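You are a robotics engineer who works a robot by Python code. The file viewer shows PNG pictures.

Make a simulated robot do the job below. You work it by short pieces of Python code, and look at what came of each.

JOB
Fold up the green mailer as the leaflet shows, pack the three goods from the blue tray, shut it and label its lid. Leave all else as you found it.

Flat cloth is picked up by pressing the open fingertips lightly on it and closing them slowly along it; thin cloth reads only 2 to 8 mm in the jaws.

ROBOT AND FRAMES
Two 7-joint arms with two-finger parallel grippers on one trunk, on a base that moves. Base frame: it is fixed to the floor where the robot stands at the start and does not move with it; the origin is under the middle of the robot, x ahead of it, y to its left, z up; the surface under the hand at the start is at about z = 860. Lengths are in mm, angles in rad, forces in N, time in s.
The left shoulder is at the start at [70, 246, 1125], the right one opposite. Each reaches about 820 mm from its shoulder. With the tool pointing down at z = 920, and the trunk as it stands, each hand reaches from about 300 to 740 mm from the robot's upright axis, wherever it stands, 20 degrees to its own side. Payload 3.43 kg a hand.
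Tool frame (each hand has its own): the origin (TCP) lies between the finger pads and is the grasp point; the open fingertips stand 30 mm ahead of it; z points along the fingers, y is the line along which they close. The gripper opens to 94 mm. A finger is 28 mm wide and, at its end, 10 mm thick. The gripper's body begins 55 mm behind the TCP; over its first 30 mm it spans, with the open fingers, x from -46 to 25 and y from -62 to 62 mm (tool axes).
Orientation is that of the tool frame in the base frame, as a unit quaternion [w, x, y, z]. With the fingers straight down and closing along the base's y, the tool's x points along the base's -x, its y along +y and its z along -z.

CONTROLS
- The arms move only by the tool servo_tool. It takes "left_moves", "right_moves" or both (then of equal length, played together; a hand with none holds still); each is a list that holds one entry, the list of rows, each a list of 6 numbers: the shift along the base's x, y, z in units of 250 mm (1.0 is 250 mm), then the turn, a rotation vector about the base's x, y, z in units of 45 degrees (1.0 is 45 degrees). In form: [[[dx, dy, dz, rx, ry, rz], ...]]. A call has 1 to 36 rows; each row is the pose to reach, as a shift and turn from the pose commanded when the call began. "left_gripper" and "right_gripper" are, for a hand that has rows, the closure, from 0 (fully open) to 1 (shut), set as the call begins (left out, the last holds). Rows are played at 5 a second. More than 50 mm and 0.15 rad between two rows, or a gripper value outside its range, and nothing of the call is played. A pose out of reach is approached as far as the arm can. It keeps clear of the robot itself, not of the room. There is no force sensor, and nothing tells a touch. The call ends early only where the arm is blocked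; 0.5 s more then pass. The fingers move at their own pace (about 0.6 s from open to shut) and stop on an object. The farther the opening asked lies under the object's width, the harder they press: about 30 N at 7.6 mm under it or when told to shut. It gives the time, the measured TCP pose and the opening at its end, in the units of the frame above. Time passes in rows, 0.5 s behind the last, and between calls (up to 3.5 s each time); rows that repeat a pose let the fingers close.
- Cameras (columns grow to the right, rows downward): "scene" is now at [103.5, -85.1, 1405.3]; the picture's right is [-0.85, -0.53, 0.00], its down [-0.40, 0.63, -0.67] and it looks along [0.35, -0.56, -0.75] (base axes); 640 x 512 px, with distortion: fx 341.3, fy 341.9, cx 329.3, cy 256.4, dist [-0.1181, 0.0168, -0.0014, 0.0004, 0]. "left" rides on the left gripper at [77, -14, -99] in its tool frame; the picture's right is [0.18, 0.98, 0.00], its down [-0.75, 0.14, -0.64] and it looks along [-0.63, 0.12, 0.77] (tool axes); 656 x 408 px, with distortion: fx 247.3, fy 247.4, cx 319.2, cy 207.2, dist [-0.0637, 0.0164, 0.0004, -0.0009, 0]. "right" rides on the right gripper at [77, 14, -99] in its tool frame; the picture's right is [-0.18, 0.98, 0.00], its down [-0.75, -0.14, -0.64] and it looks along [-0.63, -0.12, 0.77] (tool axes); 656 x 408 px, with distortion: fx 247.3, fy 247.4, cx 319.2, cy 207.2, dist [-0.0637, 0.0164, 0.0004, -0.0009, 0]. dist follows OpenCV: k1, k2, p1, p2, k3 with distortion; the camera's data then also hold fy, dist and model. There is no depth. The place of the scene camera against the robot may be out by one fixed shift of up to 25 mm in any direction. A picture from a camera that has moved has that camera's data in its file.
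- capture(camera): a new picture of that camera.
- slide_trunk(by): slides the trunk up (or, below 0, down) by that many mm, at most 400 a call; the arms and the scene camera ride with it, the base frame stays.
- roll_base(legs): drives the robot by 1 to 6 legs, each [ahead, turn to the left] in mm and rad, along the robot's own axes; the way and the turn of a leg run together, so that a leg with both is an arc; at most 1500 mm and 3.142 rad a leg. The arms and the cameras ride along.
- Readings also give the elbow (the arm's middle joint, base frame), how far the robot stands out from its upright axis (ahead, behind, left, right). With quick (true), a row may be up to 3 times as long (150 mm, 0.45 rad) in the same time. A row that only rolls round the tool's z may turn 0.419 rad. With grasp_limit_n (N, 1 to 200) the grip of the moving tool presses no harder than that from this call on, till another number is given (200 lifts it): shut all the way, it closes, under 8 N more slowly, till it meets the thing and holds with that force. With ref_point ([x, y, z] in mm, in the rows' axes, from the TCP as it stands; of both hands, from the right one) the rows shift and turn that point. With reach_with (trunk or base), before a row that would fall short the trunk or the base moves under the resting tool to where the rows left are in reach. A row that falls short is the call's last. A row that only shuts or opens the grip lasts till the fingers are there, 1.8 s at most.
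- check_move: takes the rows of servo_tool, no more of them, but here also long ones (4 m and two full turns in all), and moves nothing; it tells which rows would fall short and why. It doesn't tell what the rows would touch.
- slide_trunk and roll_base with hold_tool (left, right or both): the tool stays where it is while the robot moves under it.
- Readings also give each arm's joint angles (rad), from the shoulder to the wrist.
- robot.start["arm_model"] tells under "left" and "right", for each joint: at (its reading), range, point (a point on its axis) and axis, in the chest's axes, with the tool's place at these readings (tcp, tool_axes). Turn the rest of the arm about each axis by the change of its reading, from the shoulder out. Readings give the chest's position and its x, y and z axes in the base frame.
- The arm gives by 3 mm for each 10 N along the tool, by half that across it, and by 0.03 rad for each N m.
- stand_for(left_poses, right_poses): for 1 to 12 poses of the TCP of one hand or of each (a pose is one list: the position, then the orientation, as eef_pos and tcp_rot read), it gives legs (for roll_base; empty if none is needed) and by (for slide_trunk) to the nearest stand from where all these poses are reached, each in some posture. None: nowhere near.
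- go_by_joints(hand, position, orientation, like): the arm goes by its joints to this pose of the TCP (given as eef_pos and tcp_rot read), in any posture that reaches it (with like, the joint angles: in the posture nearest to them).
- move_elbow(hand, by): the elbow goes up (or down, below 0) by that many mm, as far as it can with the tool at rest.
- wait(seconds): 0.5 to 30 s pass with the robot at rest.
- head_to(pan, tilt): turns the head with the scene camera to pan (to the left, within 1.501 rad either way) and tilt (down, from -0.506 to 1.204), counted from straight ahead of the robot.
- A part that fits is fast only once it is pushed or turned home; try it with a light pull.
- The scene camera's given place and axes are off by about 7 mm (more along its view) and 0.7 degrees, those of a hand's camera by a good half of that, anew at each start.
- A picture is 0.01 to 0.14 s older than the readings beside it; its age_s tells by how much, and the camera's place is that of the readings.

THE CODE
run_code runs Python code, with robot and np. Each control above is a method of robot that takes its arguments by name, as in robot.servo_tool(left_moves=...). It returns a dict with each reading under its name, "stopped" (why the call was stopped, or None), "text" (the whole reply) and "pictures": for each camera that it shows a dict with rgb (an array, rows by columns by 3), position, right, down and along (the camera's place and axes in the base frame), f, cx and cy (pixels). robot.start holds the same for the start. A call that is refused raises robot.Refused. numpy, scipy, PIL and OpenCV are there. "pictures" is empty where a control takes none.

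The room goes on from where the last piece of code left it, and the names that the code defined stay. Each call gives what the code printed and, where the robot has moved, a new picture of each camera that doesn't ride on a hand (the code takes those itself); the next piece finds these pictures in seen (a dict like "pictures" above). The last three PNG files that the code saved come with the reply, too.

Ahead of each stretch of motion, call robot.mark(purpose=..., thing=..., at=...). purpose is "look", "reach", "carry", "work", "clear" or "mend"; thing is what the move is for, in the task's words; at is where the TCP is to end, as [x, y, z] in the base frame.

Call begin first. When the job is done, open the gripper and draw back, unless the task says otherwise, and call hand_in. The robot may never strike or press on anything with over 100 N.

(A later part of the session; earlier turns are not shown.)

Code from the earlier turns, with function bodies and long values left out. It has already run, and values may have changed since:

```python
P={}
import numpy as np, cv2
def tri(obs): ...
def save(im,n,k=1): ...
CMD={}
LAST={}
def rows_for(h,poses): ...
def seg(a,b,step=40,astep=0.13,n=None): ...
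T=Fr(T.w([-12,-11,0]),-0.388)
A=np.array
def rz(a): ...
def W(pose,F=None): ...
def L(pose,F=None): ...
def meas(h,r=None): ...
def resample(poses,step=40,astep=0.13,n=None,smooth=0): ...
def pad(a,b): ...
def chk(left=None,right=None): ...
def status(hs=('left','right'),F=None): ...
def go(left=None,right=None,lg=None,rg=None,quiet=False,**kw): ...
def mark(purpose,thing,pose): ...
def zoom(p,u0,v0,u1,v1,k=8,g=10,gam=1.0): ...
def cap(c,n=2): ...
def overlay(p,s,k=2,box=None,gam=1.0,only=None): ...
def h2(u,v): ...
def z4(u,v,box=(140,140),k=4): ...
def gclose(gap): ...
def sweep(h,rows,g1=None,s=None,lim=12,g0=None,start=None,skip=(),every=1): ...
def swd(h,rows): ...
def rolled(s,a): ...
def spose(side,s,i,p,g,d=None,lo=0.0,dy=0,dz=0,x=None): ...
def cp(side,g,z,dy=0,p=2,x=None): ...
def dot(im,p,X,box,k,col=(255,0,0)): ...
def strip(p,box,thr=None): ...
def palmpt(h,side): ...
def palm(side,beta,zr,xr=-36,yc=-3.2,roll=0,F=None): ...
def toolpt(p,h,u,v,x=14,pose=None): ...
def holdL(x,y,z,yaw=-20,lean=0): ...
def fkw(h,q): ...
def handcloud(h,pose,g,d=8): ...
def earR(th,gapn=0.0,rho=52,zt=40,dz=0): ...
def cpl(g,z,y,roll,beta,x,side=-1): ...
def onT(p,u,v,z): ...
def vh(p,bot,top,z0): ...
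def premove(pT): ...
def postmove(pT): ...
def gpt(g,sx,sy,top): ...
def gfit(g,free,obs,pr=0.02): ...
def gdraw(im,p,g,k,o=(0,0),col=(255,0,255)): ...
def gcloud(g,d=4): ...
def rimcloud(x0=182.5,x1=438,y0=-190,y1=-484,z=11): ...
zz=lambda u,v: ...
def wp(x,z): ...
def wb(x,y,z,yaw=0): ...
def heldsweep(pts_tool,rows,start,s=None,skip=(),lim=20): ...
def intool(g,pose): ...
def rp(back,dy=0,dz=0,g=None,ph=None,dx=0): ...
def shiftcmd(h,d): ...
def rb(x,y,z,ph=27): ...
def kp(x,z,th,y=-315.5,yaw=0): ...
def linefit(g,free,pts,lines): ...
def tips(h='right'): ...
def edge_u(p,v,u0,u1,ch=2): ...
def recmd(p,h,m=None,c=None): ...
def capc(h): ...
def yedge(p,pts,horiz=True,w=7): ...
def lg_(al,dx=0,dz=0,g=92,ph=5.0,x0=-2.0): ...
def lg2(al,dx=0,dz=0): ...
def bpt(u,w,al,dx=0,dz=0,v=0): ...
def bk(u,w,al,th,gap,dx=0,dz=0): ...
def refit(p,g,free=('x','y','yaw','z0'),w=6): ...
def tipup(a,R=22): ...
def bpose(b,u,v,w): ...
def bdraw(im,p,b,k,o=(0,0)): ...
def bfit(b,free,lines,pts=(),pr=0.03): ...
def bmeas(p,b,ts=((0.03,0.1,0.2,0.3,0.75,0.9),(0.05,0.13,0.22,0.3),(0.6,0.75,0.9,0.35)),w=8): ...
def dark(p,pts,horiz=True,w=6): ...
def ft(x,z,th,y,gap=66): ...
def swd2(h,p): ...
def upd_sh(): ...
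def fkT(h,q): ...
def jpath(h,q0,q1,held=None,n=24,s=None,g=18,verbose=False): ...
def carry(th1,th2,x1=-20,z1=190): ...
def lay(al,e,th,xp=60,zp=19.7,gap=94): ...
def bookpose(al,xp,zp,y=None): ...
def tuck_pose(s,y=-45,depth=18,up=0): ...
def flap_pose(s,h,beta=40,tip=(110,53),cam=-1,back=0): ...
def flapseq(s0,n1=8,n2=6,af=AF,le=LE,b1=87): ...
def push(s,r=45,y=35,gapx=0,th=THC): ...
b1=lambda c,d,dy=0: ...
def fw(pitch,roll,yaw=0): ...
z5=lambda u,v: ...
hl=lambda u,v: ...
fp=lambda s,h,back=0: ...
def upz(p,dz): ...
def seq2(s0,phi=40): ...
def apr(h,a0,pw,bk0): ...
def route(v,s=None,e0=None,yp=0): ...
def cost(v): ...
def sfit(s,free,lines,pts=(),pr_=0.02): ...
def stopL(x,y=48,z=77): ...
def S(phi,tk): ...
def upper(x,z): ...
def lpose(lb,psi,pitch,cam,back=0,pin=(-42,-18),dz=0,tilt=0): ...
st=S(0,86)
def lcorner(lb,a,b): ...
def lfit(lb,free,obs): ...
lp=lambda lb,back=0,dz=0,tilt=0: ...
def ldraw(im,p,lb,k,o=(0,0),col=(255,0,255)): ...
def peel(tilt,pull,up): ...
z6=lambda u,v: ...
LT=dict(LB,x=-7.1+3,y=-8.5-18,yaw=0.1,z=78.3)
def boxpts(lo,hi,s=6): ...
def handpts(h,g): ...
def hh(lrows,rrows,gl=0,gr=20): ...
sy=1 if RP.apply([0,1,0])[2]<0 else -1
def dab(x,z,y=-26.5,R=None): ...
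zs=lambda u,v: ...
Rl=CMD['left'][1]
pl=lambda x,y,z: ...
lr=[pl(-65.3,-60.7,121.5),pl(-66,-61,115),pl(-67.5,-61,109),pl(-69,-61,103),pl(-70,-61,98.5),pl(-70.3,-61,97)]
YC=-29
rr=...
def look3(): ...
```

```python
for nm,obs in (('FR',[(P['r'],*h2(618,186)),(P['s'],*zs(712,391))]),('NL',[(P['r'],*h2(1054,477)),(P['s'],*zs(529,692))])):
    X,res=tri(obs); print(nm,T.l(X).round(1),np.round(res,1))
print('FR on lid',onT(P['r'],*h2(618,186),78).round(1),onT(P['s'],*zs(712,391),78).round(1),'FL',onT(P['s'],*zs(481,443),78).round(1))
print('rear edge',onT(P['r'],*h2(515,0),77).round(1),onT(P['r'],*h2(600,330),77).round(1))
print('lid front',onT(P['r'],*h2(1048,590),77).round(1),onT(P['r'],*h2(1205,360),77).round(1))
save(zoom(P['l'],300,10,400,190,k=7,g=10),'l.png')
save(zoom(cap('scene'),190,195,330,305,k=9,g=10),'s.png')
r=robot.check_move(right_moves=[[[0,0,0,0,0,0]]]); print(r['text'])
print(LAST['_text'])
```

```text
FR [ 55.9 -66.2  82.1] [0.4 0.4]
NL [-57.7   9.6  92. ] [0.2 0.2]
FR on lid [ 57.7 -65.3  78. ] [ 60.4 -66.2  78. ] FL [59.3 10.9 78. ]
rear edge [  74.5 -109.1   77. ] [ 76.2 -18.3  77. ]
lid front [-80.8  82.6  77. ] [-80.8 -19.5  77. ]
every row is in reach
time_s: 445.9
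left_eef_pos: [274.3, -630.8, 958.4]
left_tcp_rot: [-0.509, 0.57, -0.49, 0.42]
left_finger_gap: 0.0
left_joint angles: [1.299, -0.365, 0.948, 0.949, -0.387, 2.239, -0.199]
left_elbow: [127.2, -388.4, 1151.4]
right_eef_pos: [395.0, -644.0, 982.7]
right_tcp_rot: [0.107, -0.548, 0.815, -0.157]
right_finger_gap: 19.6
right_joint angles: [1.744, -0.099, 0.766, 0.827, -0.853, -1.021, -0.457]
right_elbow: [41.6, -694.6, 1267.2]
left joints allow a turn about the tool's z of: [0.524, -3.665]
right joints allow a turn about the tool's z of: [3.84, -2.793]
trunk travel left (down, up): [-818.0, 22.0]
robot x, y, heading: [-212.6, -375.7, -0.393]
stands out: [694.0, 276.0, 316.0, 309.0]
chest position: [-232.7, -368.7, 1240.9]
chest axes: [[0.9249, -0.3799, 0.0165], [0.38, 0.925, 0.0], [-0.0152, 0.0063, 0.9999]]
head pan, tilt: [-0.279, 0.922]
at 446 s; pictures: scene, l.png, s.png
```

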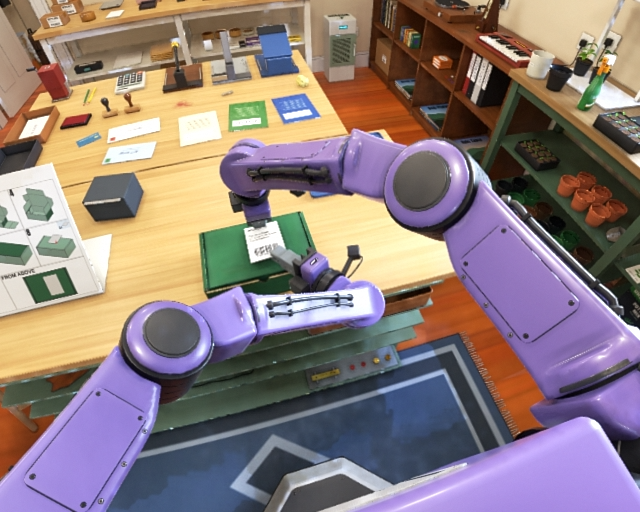

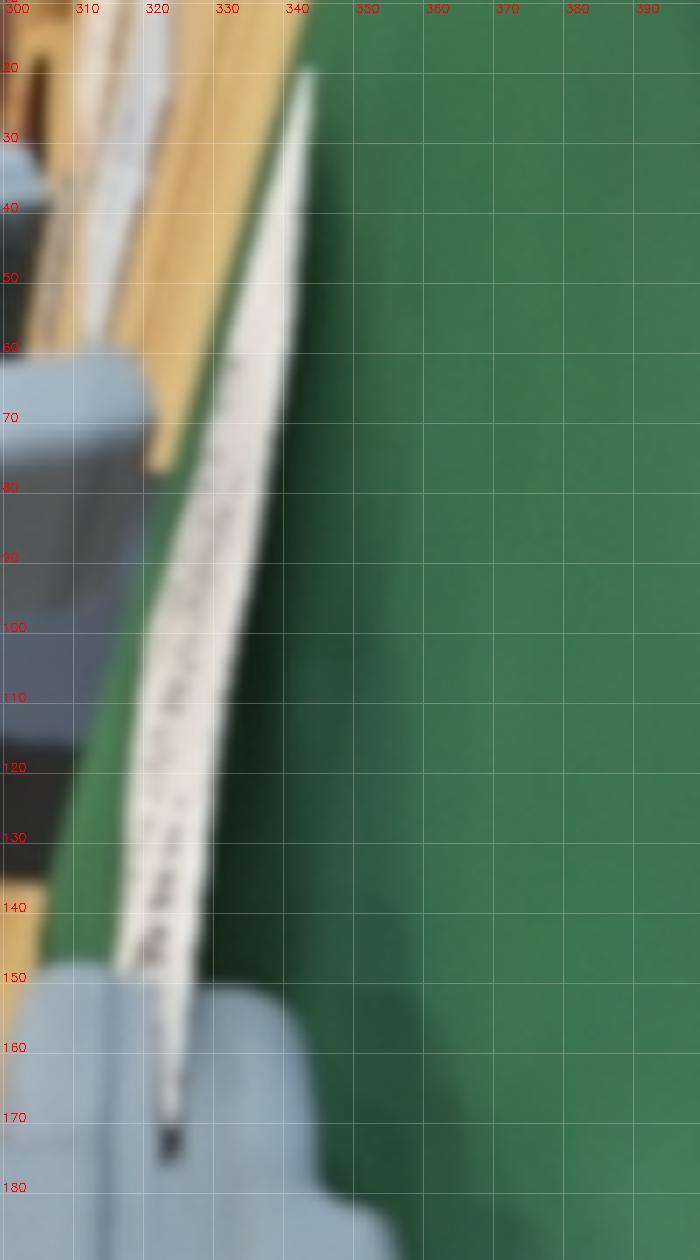

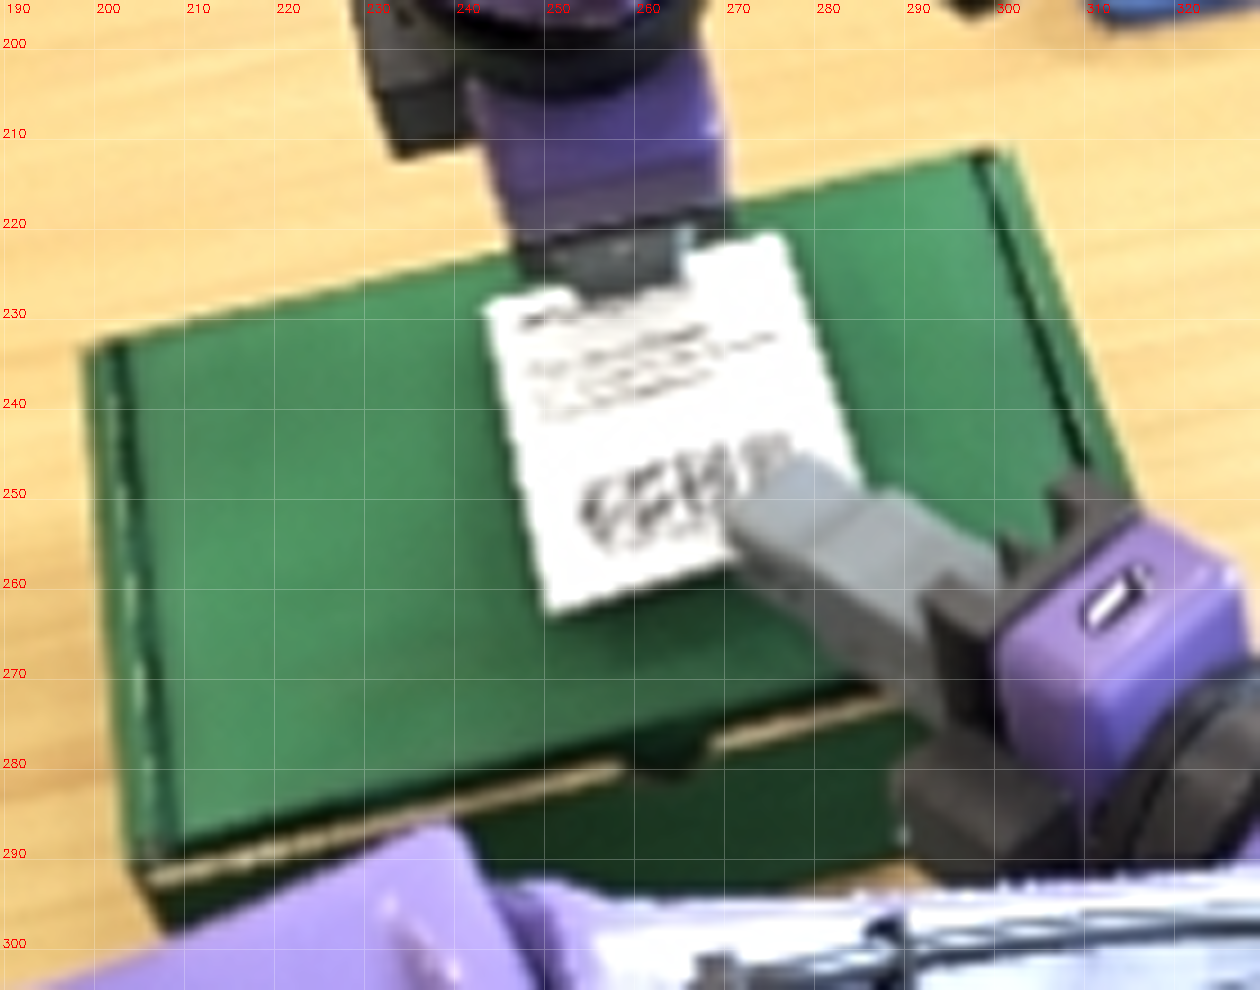

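```python
rr=[dab(45,80,YC),dab(46,77,YC),dab(46,74.5,YC)]
mark('work','press the label on',rr[-1])
go(None,rr)
def ctc():
    m=L(meas('right')); return (m[0]+m[1].apply([0,sy*(LAST['right_finger_gap']/2+10),30])).round(1)
print('contact',ctc())
look3()
save(zoom(P['l'],280,5,400,190,k=6,g=10),'l.png')
```

```text
t 446.9 chest [-638.3  -10.2  380.9]
left tcp [-69.1 -60.8  98.4] err [1.2 0.2 1.4] aerr [ 0.2 -0.1 -0.4] z [ 0.84  0.52 -0.13] gap 0.0 q [ 1.3  -0.36  0.95  0.95 -0.39  2.23 -0.2 ] elb [-300.  112.  293.]
right tcp [ 50.9 -26.4 113.5] err [-2.4  2.6  3.7] aerr [0.  0.1 0.1] z [ 0.37  0.   -0.93] gap 20.0 q [ 1.7  -0.12  0.77  0.77 -0.85 -1.02 -0.48] elb [-263. -204.  399.]
contact [ 43.5 -26.4  78.2]
at 447 s; pictures: scene, r.png, s.png, l.png
```

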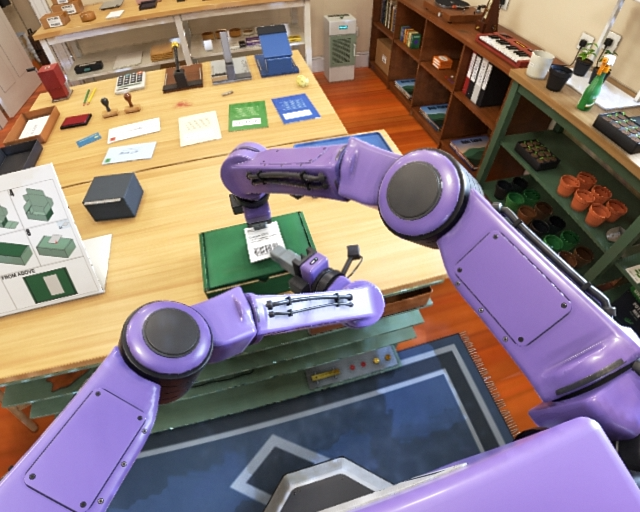

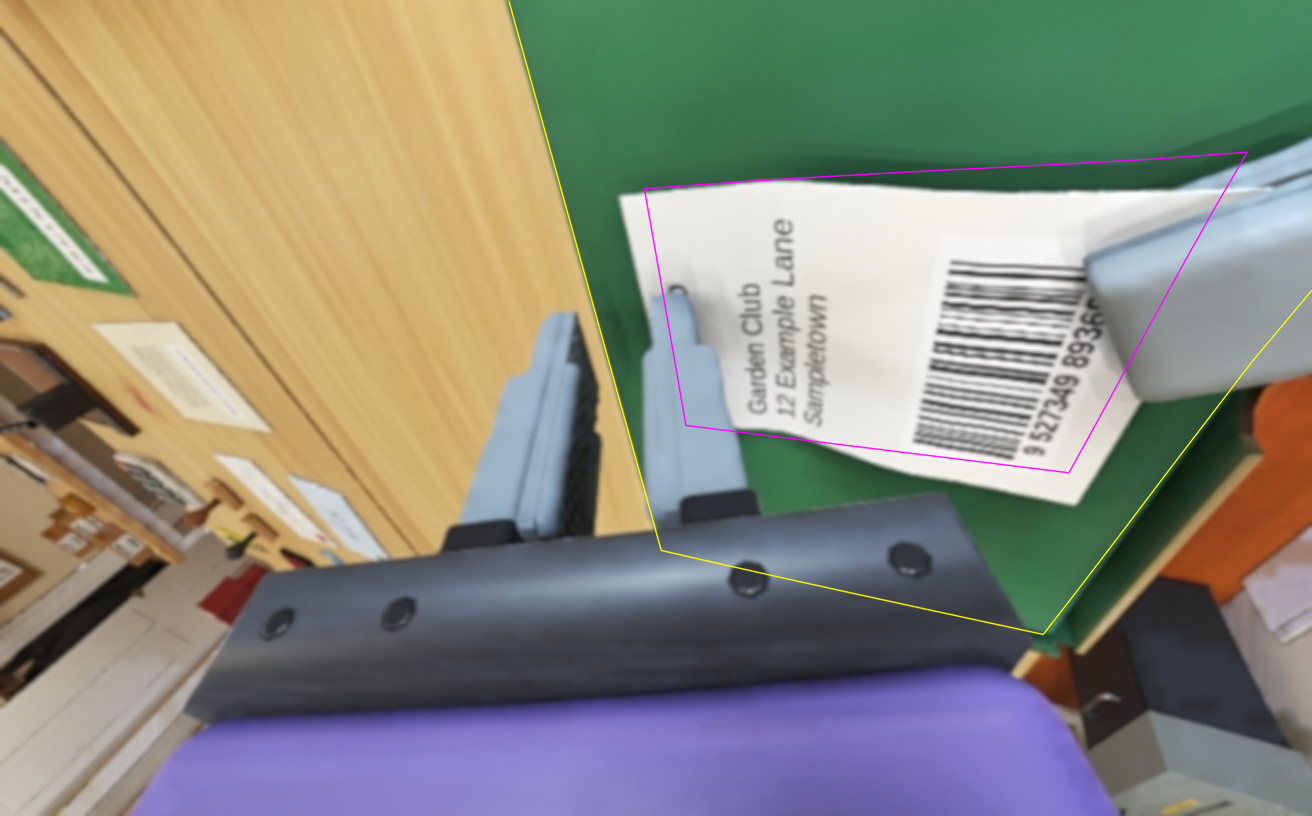

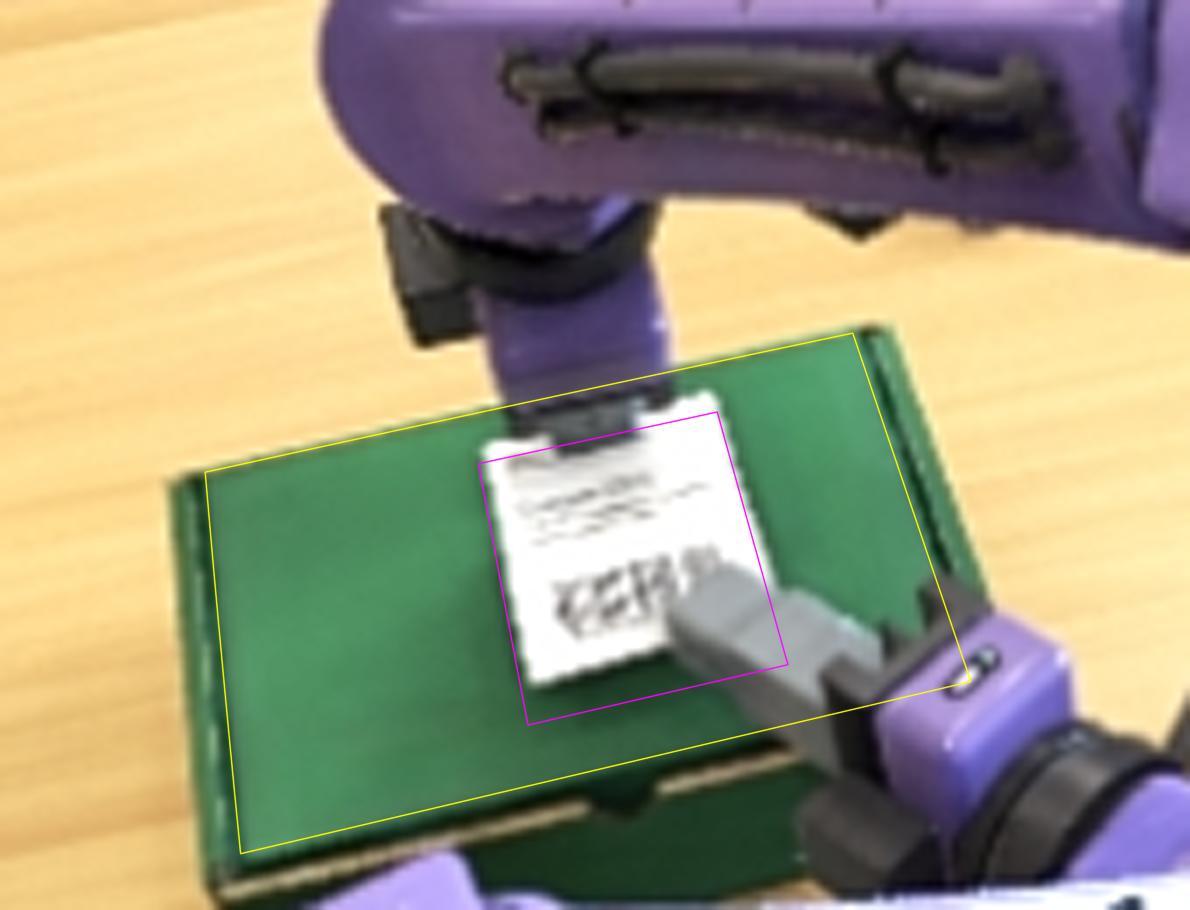

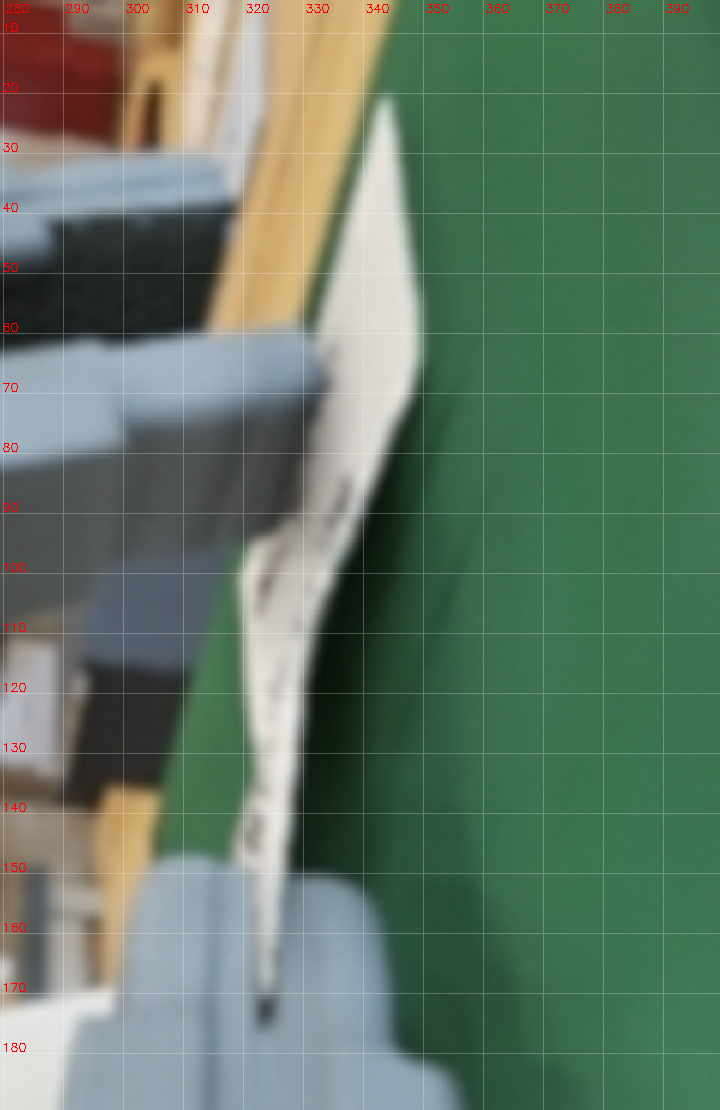

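```python
p0=CMD['left']; ax=Rl.apply([0,0,1])
lr=[p0,p0]+[(p0[0]-ax*d,Rl) for d in (6,16,28,42)]
rr=[dab(46,73.3,YC)]
sweep('left',lr,g1=6); chk(lr,rr)
mark('clear','label',lr[-1])
go(lr,rr,lg=gclose(6))
print('contact',ctc())
look3()
```

```text
left 6 rows: f+/lid 3.4[0.5], f+/tk 3.8[0.5], f+/f 5.9[3.2]
every row is in reach
t 449.4 chest [-637.9   -9.5  382.2]
left tcp [-105.7  -84.1  102.3] err [-0.2 -0.9 -0.3] aerr [-0.1  0.3 -0.3] z [ 0.84  0.52 -0.14] gap 6.3 q [ 0.89 -0.28  1.52  1.   -1.31  2.4  -0.66] elb [-335.  124.  208.]
right tcp [ 51.2 -27.1 113.2] err [-2.1  1.9  4.6] aerr [0.  0.  0.2] z [ 0.37  0.   -0.93] gap 19.6 q [ 1.7  -0.12  0.76  0.77 -0.85 -1.02 -0.48] elb [-261. -202.  393.]
contact [ 44.1 -27.1  78. ]
at 449 s; pictures: scene, l.png, r.png, s.png
```

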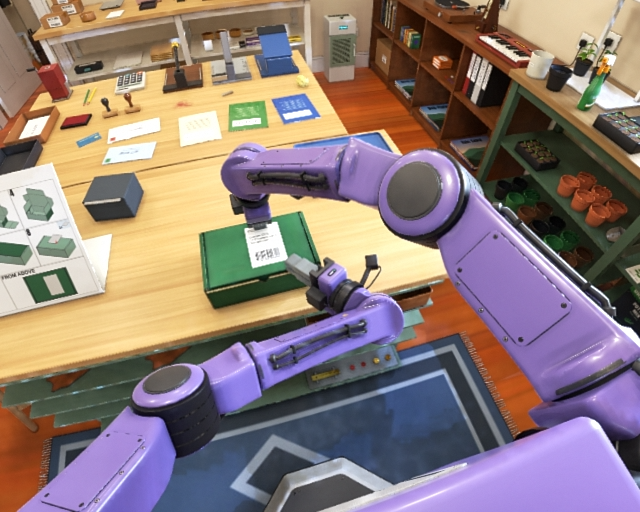

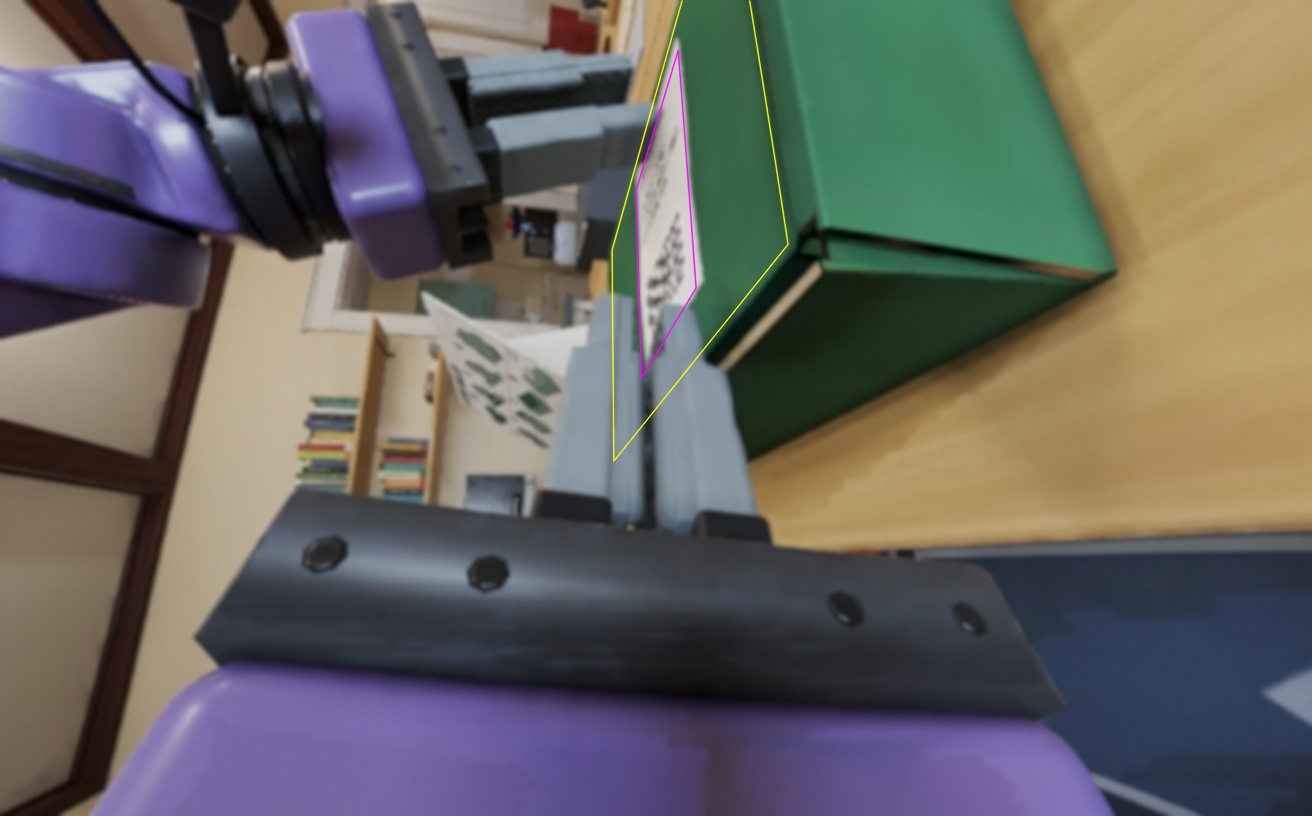

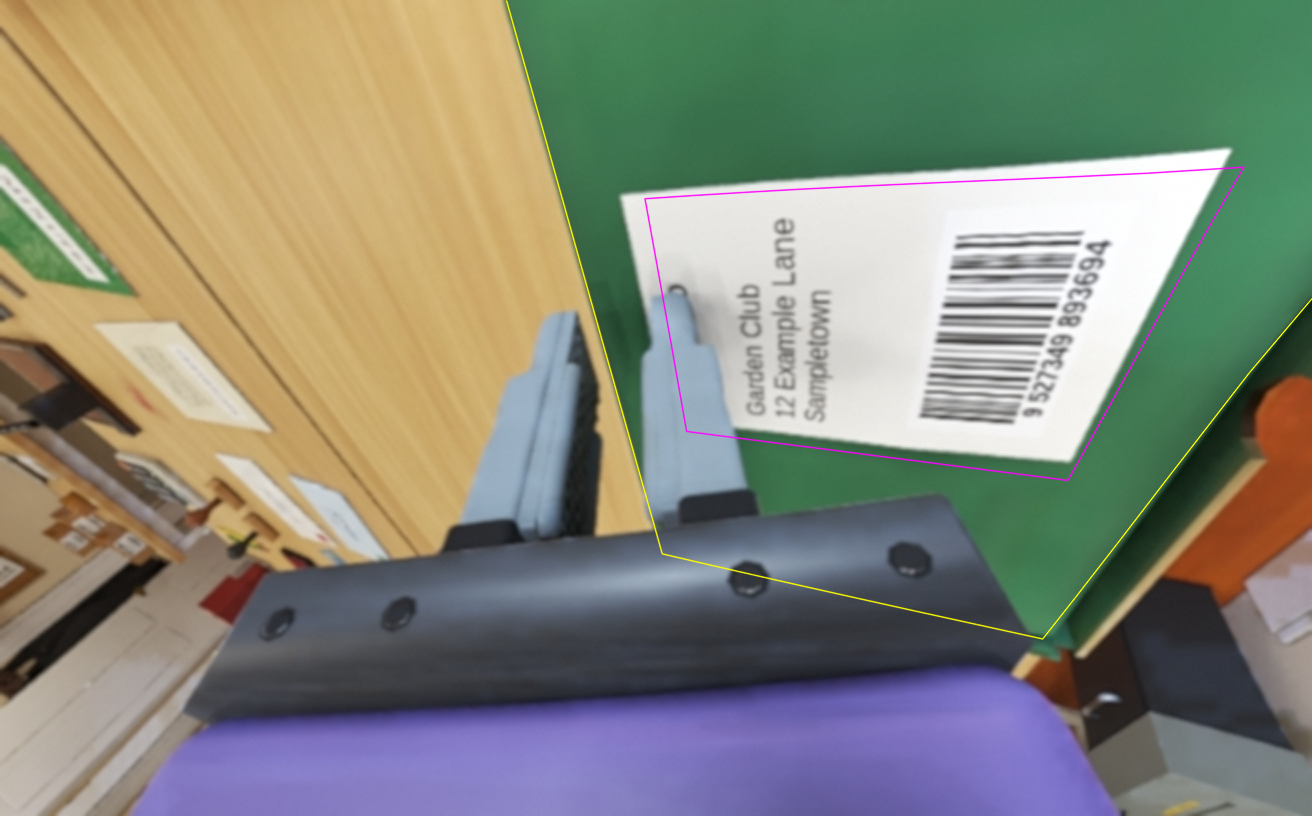

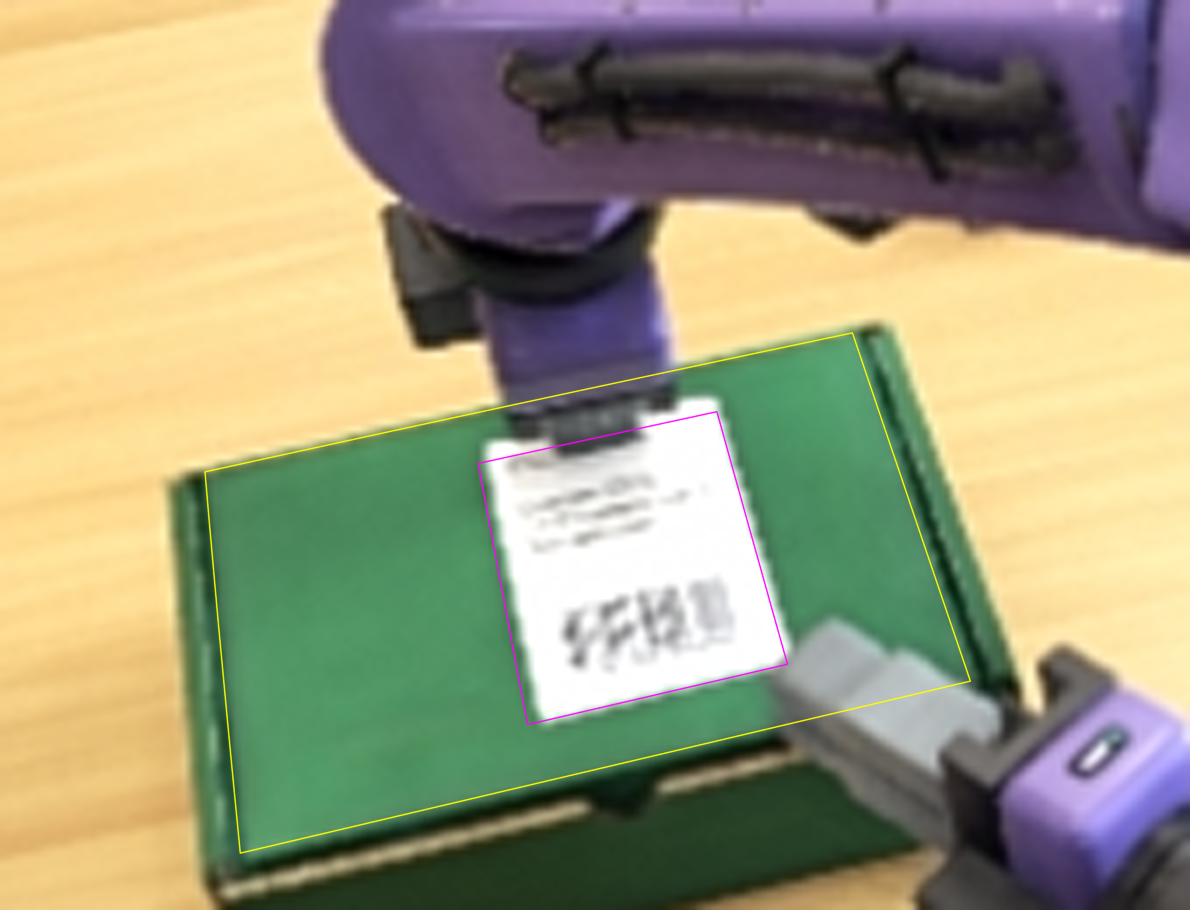

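```python
import os,glob
print(list(P.keys())); print([ (f,os.path.getsize(f)) for f in glob.glob('*.png')])
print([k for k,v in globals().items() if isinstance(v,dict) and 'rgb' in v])
ims=np.mean([cap('scene')['rgb'].astype(float) for _ in range(4)],0).astype(np.uint8)
save(zoom(dict(rgb=ims),0,160,110,320,k=7,g=0,gam=1.6),'s.png')
```

```text
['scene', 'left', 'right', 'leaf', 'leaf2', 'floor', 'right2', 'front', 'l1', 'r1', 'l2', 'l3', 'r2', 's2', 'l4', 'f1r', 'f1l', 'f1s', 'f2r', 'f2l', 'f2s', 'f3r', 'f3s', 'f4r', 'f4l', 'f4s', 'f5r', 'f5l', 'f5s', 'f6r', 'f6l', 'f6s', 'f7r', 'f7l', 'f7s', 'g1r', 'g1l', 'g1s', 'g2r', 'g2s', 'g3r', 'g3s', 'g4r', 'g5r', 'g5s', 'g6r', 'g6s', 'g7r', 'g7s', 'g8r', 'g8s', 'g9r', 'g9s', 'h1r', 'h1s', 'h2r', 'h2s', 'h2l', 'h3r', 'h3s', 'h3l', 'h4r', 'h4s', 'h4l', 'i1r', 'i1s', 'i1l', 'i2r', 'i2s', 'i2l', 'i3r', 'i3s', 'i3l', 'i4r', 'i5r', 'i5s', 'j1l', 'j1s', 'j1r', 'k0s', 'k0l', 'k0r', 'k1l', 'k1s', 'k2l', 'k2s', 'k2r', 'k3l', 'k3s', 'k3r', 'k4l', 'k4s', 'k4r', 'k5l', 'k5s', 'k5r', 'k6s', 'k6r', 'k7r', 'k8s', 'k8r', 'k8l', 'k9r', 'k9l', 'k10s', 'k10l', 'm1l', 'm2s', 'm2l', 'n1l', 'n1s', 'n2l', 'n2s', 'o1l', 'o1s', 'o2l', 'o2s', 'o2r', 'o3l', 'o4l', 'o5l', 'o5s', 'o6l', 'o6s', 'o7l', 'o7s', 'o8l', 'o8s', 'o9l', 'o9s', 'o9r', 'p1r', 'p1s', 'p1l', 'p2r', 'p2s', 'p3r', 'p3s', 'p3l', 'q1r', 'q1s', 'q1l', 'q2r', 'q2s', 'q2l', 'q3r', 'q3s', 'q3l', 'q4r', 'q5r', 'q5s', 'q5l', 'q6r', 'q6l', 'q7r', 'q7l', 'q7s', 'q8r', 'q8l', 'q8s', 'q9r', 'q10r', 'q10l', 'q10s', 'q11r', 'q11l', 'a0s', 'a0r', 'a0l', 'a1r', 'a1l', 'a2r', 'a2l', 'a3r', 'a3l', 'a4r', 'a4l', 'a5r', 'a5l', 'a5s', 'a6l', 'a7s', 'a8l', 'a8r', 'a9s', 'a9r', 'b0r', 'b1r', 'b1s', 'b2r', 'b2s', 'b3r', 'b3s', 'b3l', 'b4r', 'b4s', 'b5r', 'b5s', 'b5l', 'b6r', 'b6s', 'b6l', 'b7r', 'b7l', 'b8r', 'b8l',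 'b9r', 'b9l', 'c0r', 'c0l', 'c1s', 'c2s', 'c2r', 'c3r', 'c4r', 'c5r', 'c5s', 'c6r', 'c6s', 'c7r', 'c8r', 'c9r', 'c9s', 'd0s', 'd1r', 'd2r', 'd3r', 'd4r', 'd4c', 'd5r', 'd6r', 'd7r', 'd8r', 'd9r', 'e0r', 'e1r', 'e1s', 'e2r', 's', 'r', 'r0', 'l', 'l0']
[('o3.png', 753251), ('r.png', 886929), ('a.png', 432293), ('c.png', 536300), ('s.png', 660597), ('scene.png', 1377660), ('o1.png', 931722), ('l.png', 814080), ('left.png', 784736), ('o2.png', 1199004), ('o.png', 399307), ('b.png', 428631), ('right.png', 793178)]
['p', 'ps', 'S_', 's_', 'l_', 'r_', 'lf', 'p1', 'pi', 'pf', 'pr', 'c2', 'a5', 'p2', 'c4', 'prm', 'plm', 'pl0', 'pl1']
at 449 s; pictures: s.png
```

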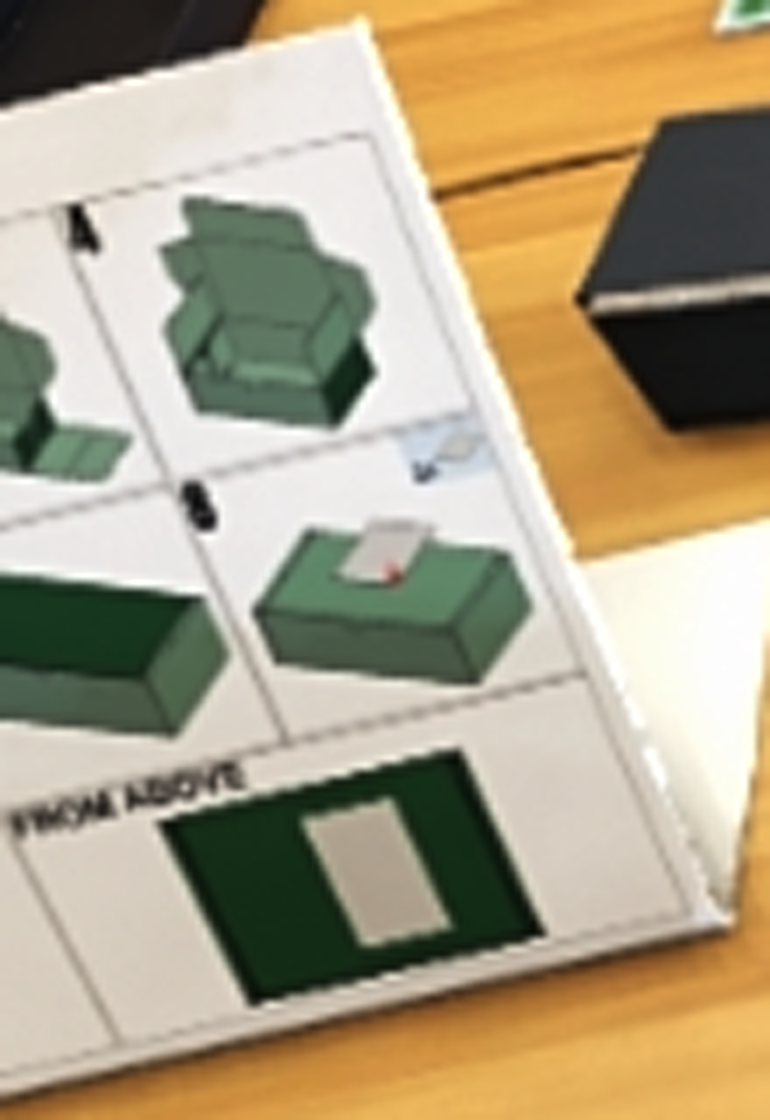

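```python
zc=lambda x: 73.3-3.5*(44-x)/155
def dabs(x0,xs):
    out=[]
    for x in xs:
        out+=[dab(x0-2+2,83,YC),dab(x+2+1,81.5,YC),dab(x+2,zc(x),YC),dab(x+2,zc(x),YC)]; x0=x
    return out
rA=dabs(46,[26,7]); rB=dabs(9,[-11,-29,-47])
c=L(CMD['left'])
l1=W((A([-135,-92,122.]),rz(-4)*c[1])); l2=W((A([-165,-55,165.]),rz(-14)*c[1])); l3=W((A([-195,70,205.]),rz(-28)*c[1]))
lA=resample([CMD['left'],l1,l2],n=8,smooth=2); lB=seg(l2,l3,n=8)
print(swd('left',lA+lB)); hh(lA,rA,6); hh(lB,rB,94); sweep('left',lA); sweep('left',lB,g1=94,start=lA[-1])
chk(lA+lB,rA+rB)
```

```text
[565, 554, 540, 524, 507, 490, 473, 456, 435, 414, 394, 373, 354, 334, 315, 297]
hand-hand [69, 61, 61, 63, 66, 52, 52, 58]
hand-hand [49, 35, 32, 34, 38, 28, 34, 47, 48, 42, 41, 41]
left 8 rows: f+/lid 9.3[0.2], f+/tk 9.3[0.2], f+/f 9.9[0.2]
left 8 rows: clear
every row is in reach
at 449 s; pictures: scene
```

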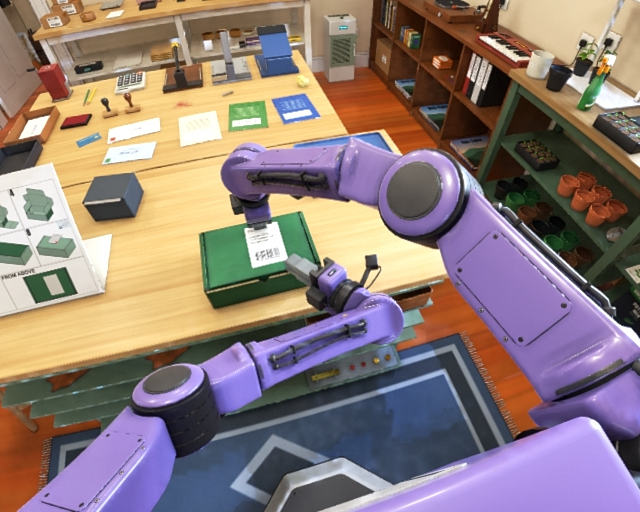

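```python
l1=W((A([-138,-92,118.]),rz(-4)*c[1])); l2=W((A([-178,-40,148.]),rz(-14)*c[1])); l3=W((A([-195,110,165.]),rz(-28)*c[1]))
lA=resample([CMD['left'],l1,l2],n=8,smooth=2); lB=seg(l2,l3,n=7)
print(swd('left',lA+lB)); hh(lA,rA,6); hh(lB,rB,94)
t=robot.check_move(left_moves=[rows_for('left',pad(lA+lB,rA+rB)[0])],right_moves=[rows_for('right',rA+rB)])['text']; print(t)
if 'every row' in t:
    mark('work','press the label on',rA[-1])
    go(lA,rA); print('contact',ctc())
    P['r']=cap('right'); P['l']=cap('left'); save(P['r']['rgb'],'r.png',2); save(P['l']['rgb'],'l.png',2)
```

```text
[564, 552, 536, 518, 500, 482, 463, 445, 421, 398, 376, 354, 334, 315, 297]
hand-hand [70, 64, 66, 69, 74, 63, 64, 71]
hand-hand [67, 52, 50, 55, 68, 74, 90, 90, 91, 85, 83, 83]
every row is in reach
t 452.3 chest [-637.9  -10.2  379.8]
left tcp [-176.7  -39.4  145.5] err [ 1.3  0.6 -2.5] aerr [-0.   0.3  0.4] z [ 0.94  0.32 -0.14] gap 6.3 q [ 0.66  0.1   1.66  1.74 -1.69  2.4  -1.01] elb [-364.  236.  151.]
right tcp [ 12.8 -27.7 112. ] err [-3.5  1.3  4.2] aerr [ 0.  -0.3  0.1] z [ 0.38  0.   -0.93] gap 19.5 q [ 1.85 -0.06  0.7   1.08 -0.92 -0.9  -0.32] elb [-265. -219.  437.]
contact [  5.9 -27.7  76.8]
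at 452 s; pictures: scene, r.png, l.png
```

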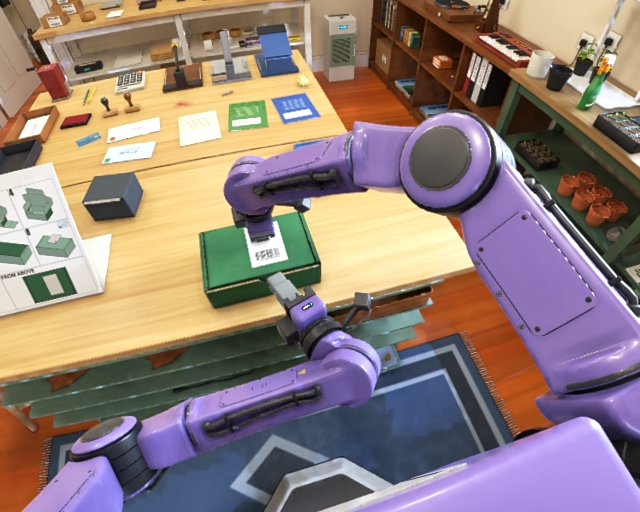

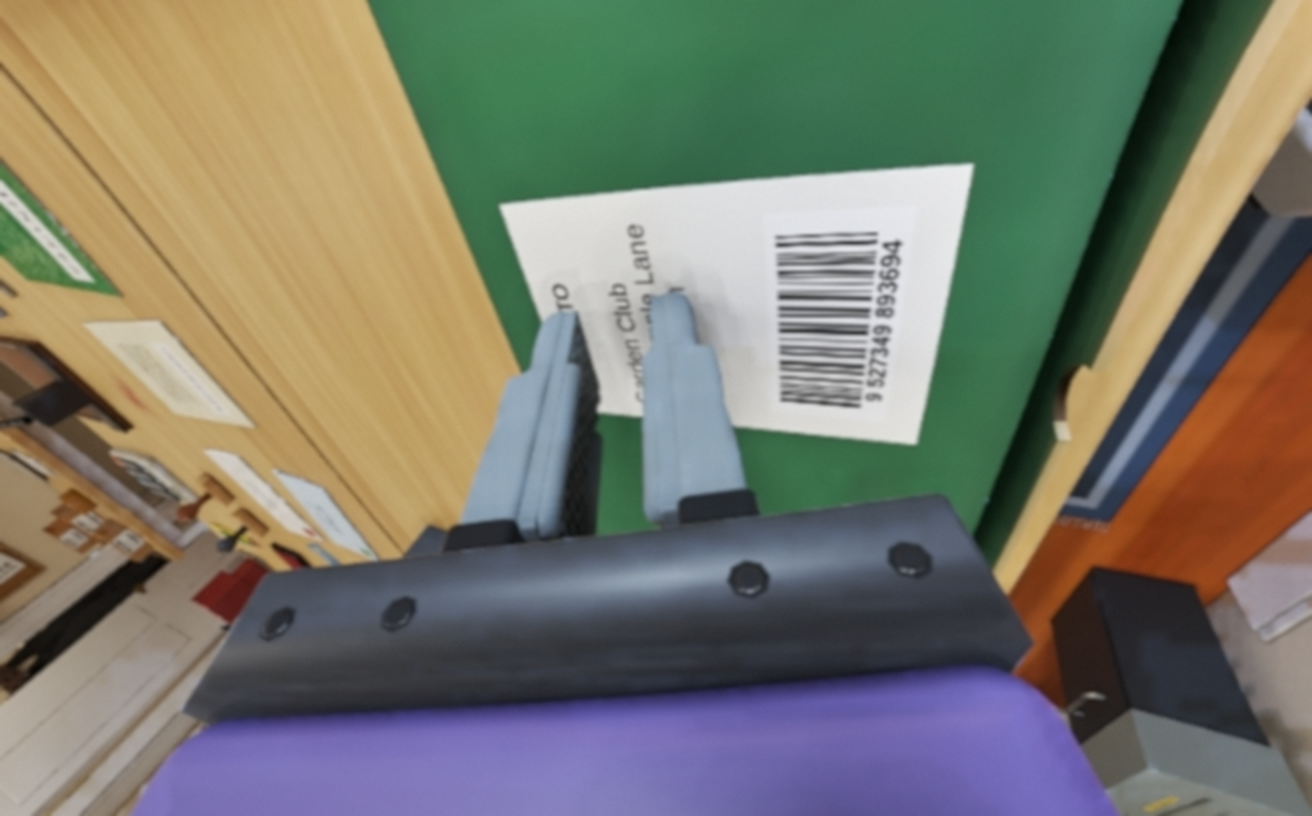

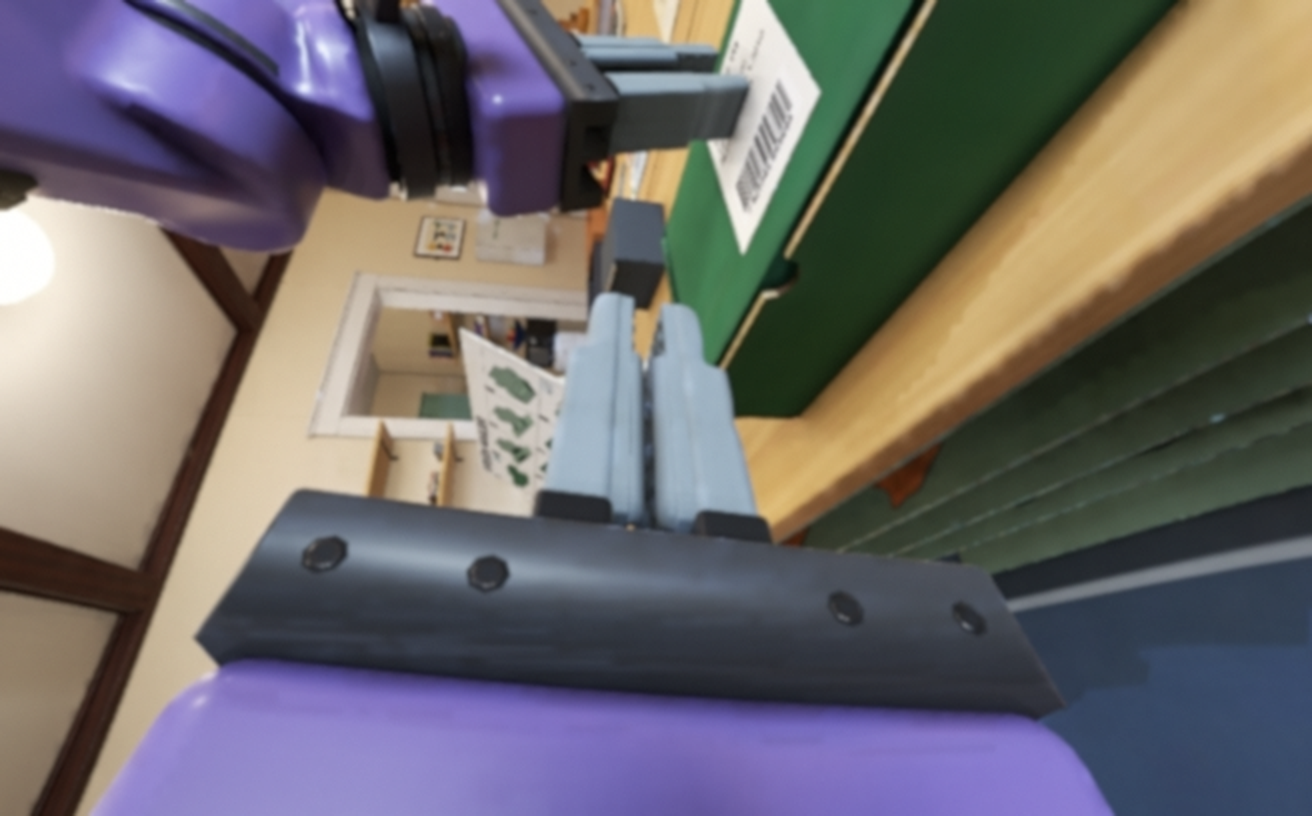

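```python
mark('work','press the label on',rB[-1])
go(lB,rB,lg=0); print('contact',ctc())
P['r']=cap('right'); P['l']=cap('left'); save(P['r']['rgb'],'r.png',2); save(P['l']['rgb'],'l.png',2)
```

```text
t 455.5 chest [-636.9   -9.5  381.3]
left tcp [-195.1  110.   164.9] err [-0.1 -0.  -0.1] aerr [ 0.1 -0.   0.1] z [ 0.99  0.08 -0.13] gap 93.5 q [ 0.82  0.82  1.51  2.34 -1.3   1.99 -0.6 ] elb [-390.  430.  228.]
right tcp [-40.6 -28.9 111.4] err [-2.9  0.1  4.8] aerr [ 0.1 -0.2  0.1] z [ 0.38  0.   -0.93] gap 19.5 q [ 1.99 -0.04  0.65  1.39 -1.05 -0.8  -0.12] elb [-271. -232.  474.]
contact [-47.6 -28.9  76.2]
at 455 s; pictures: scene, r.png, l.png
```

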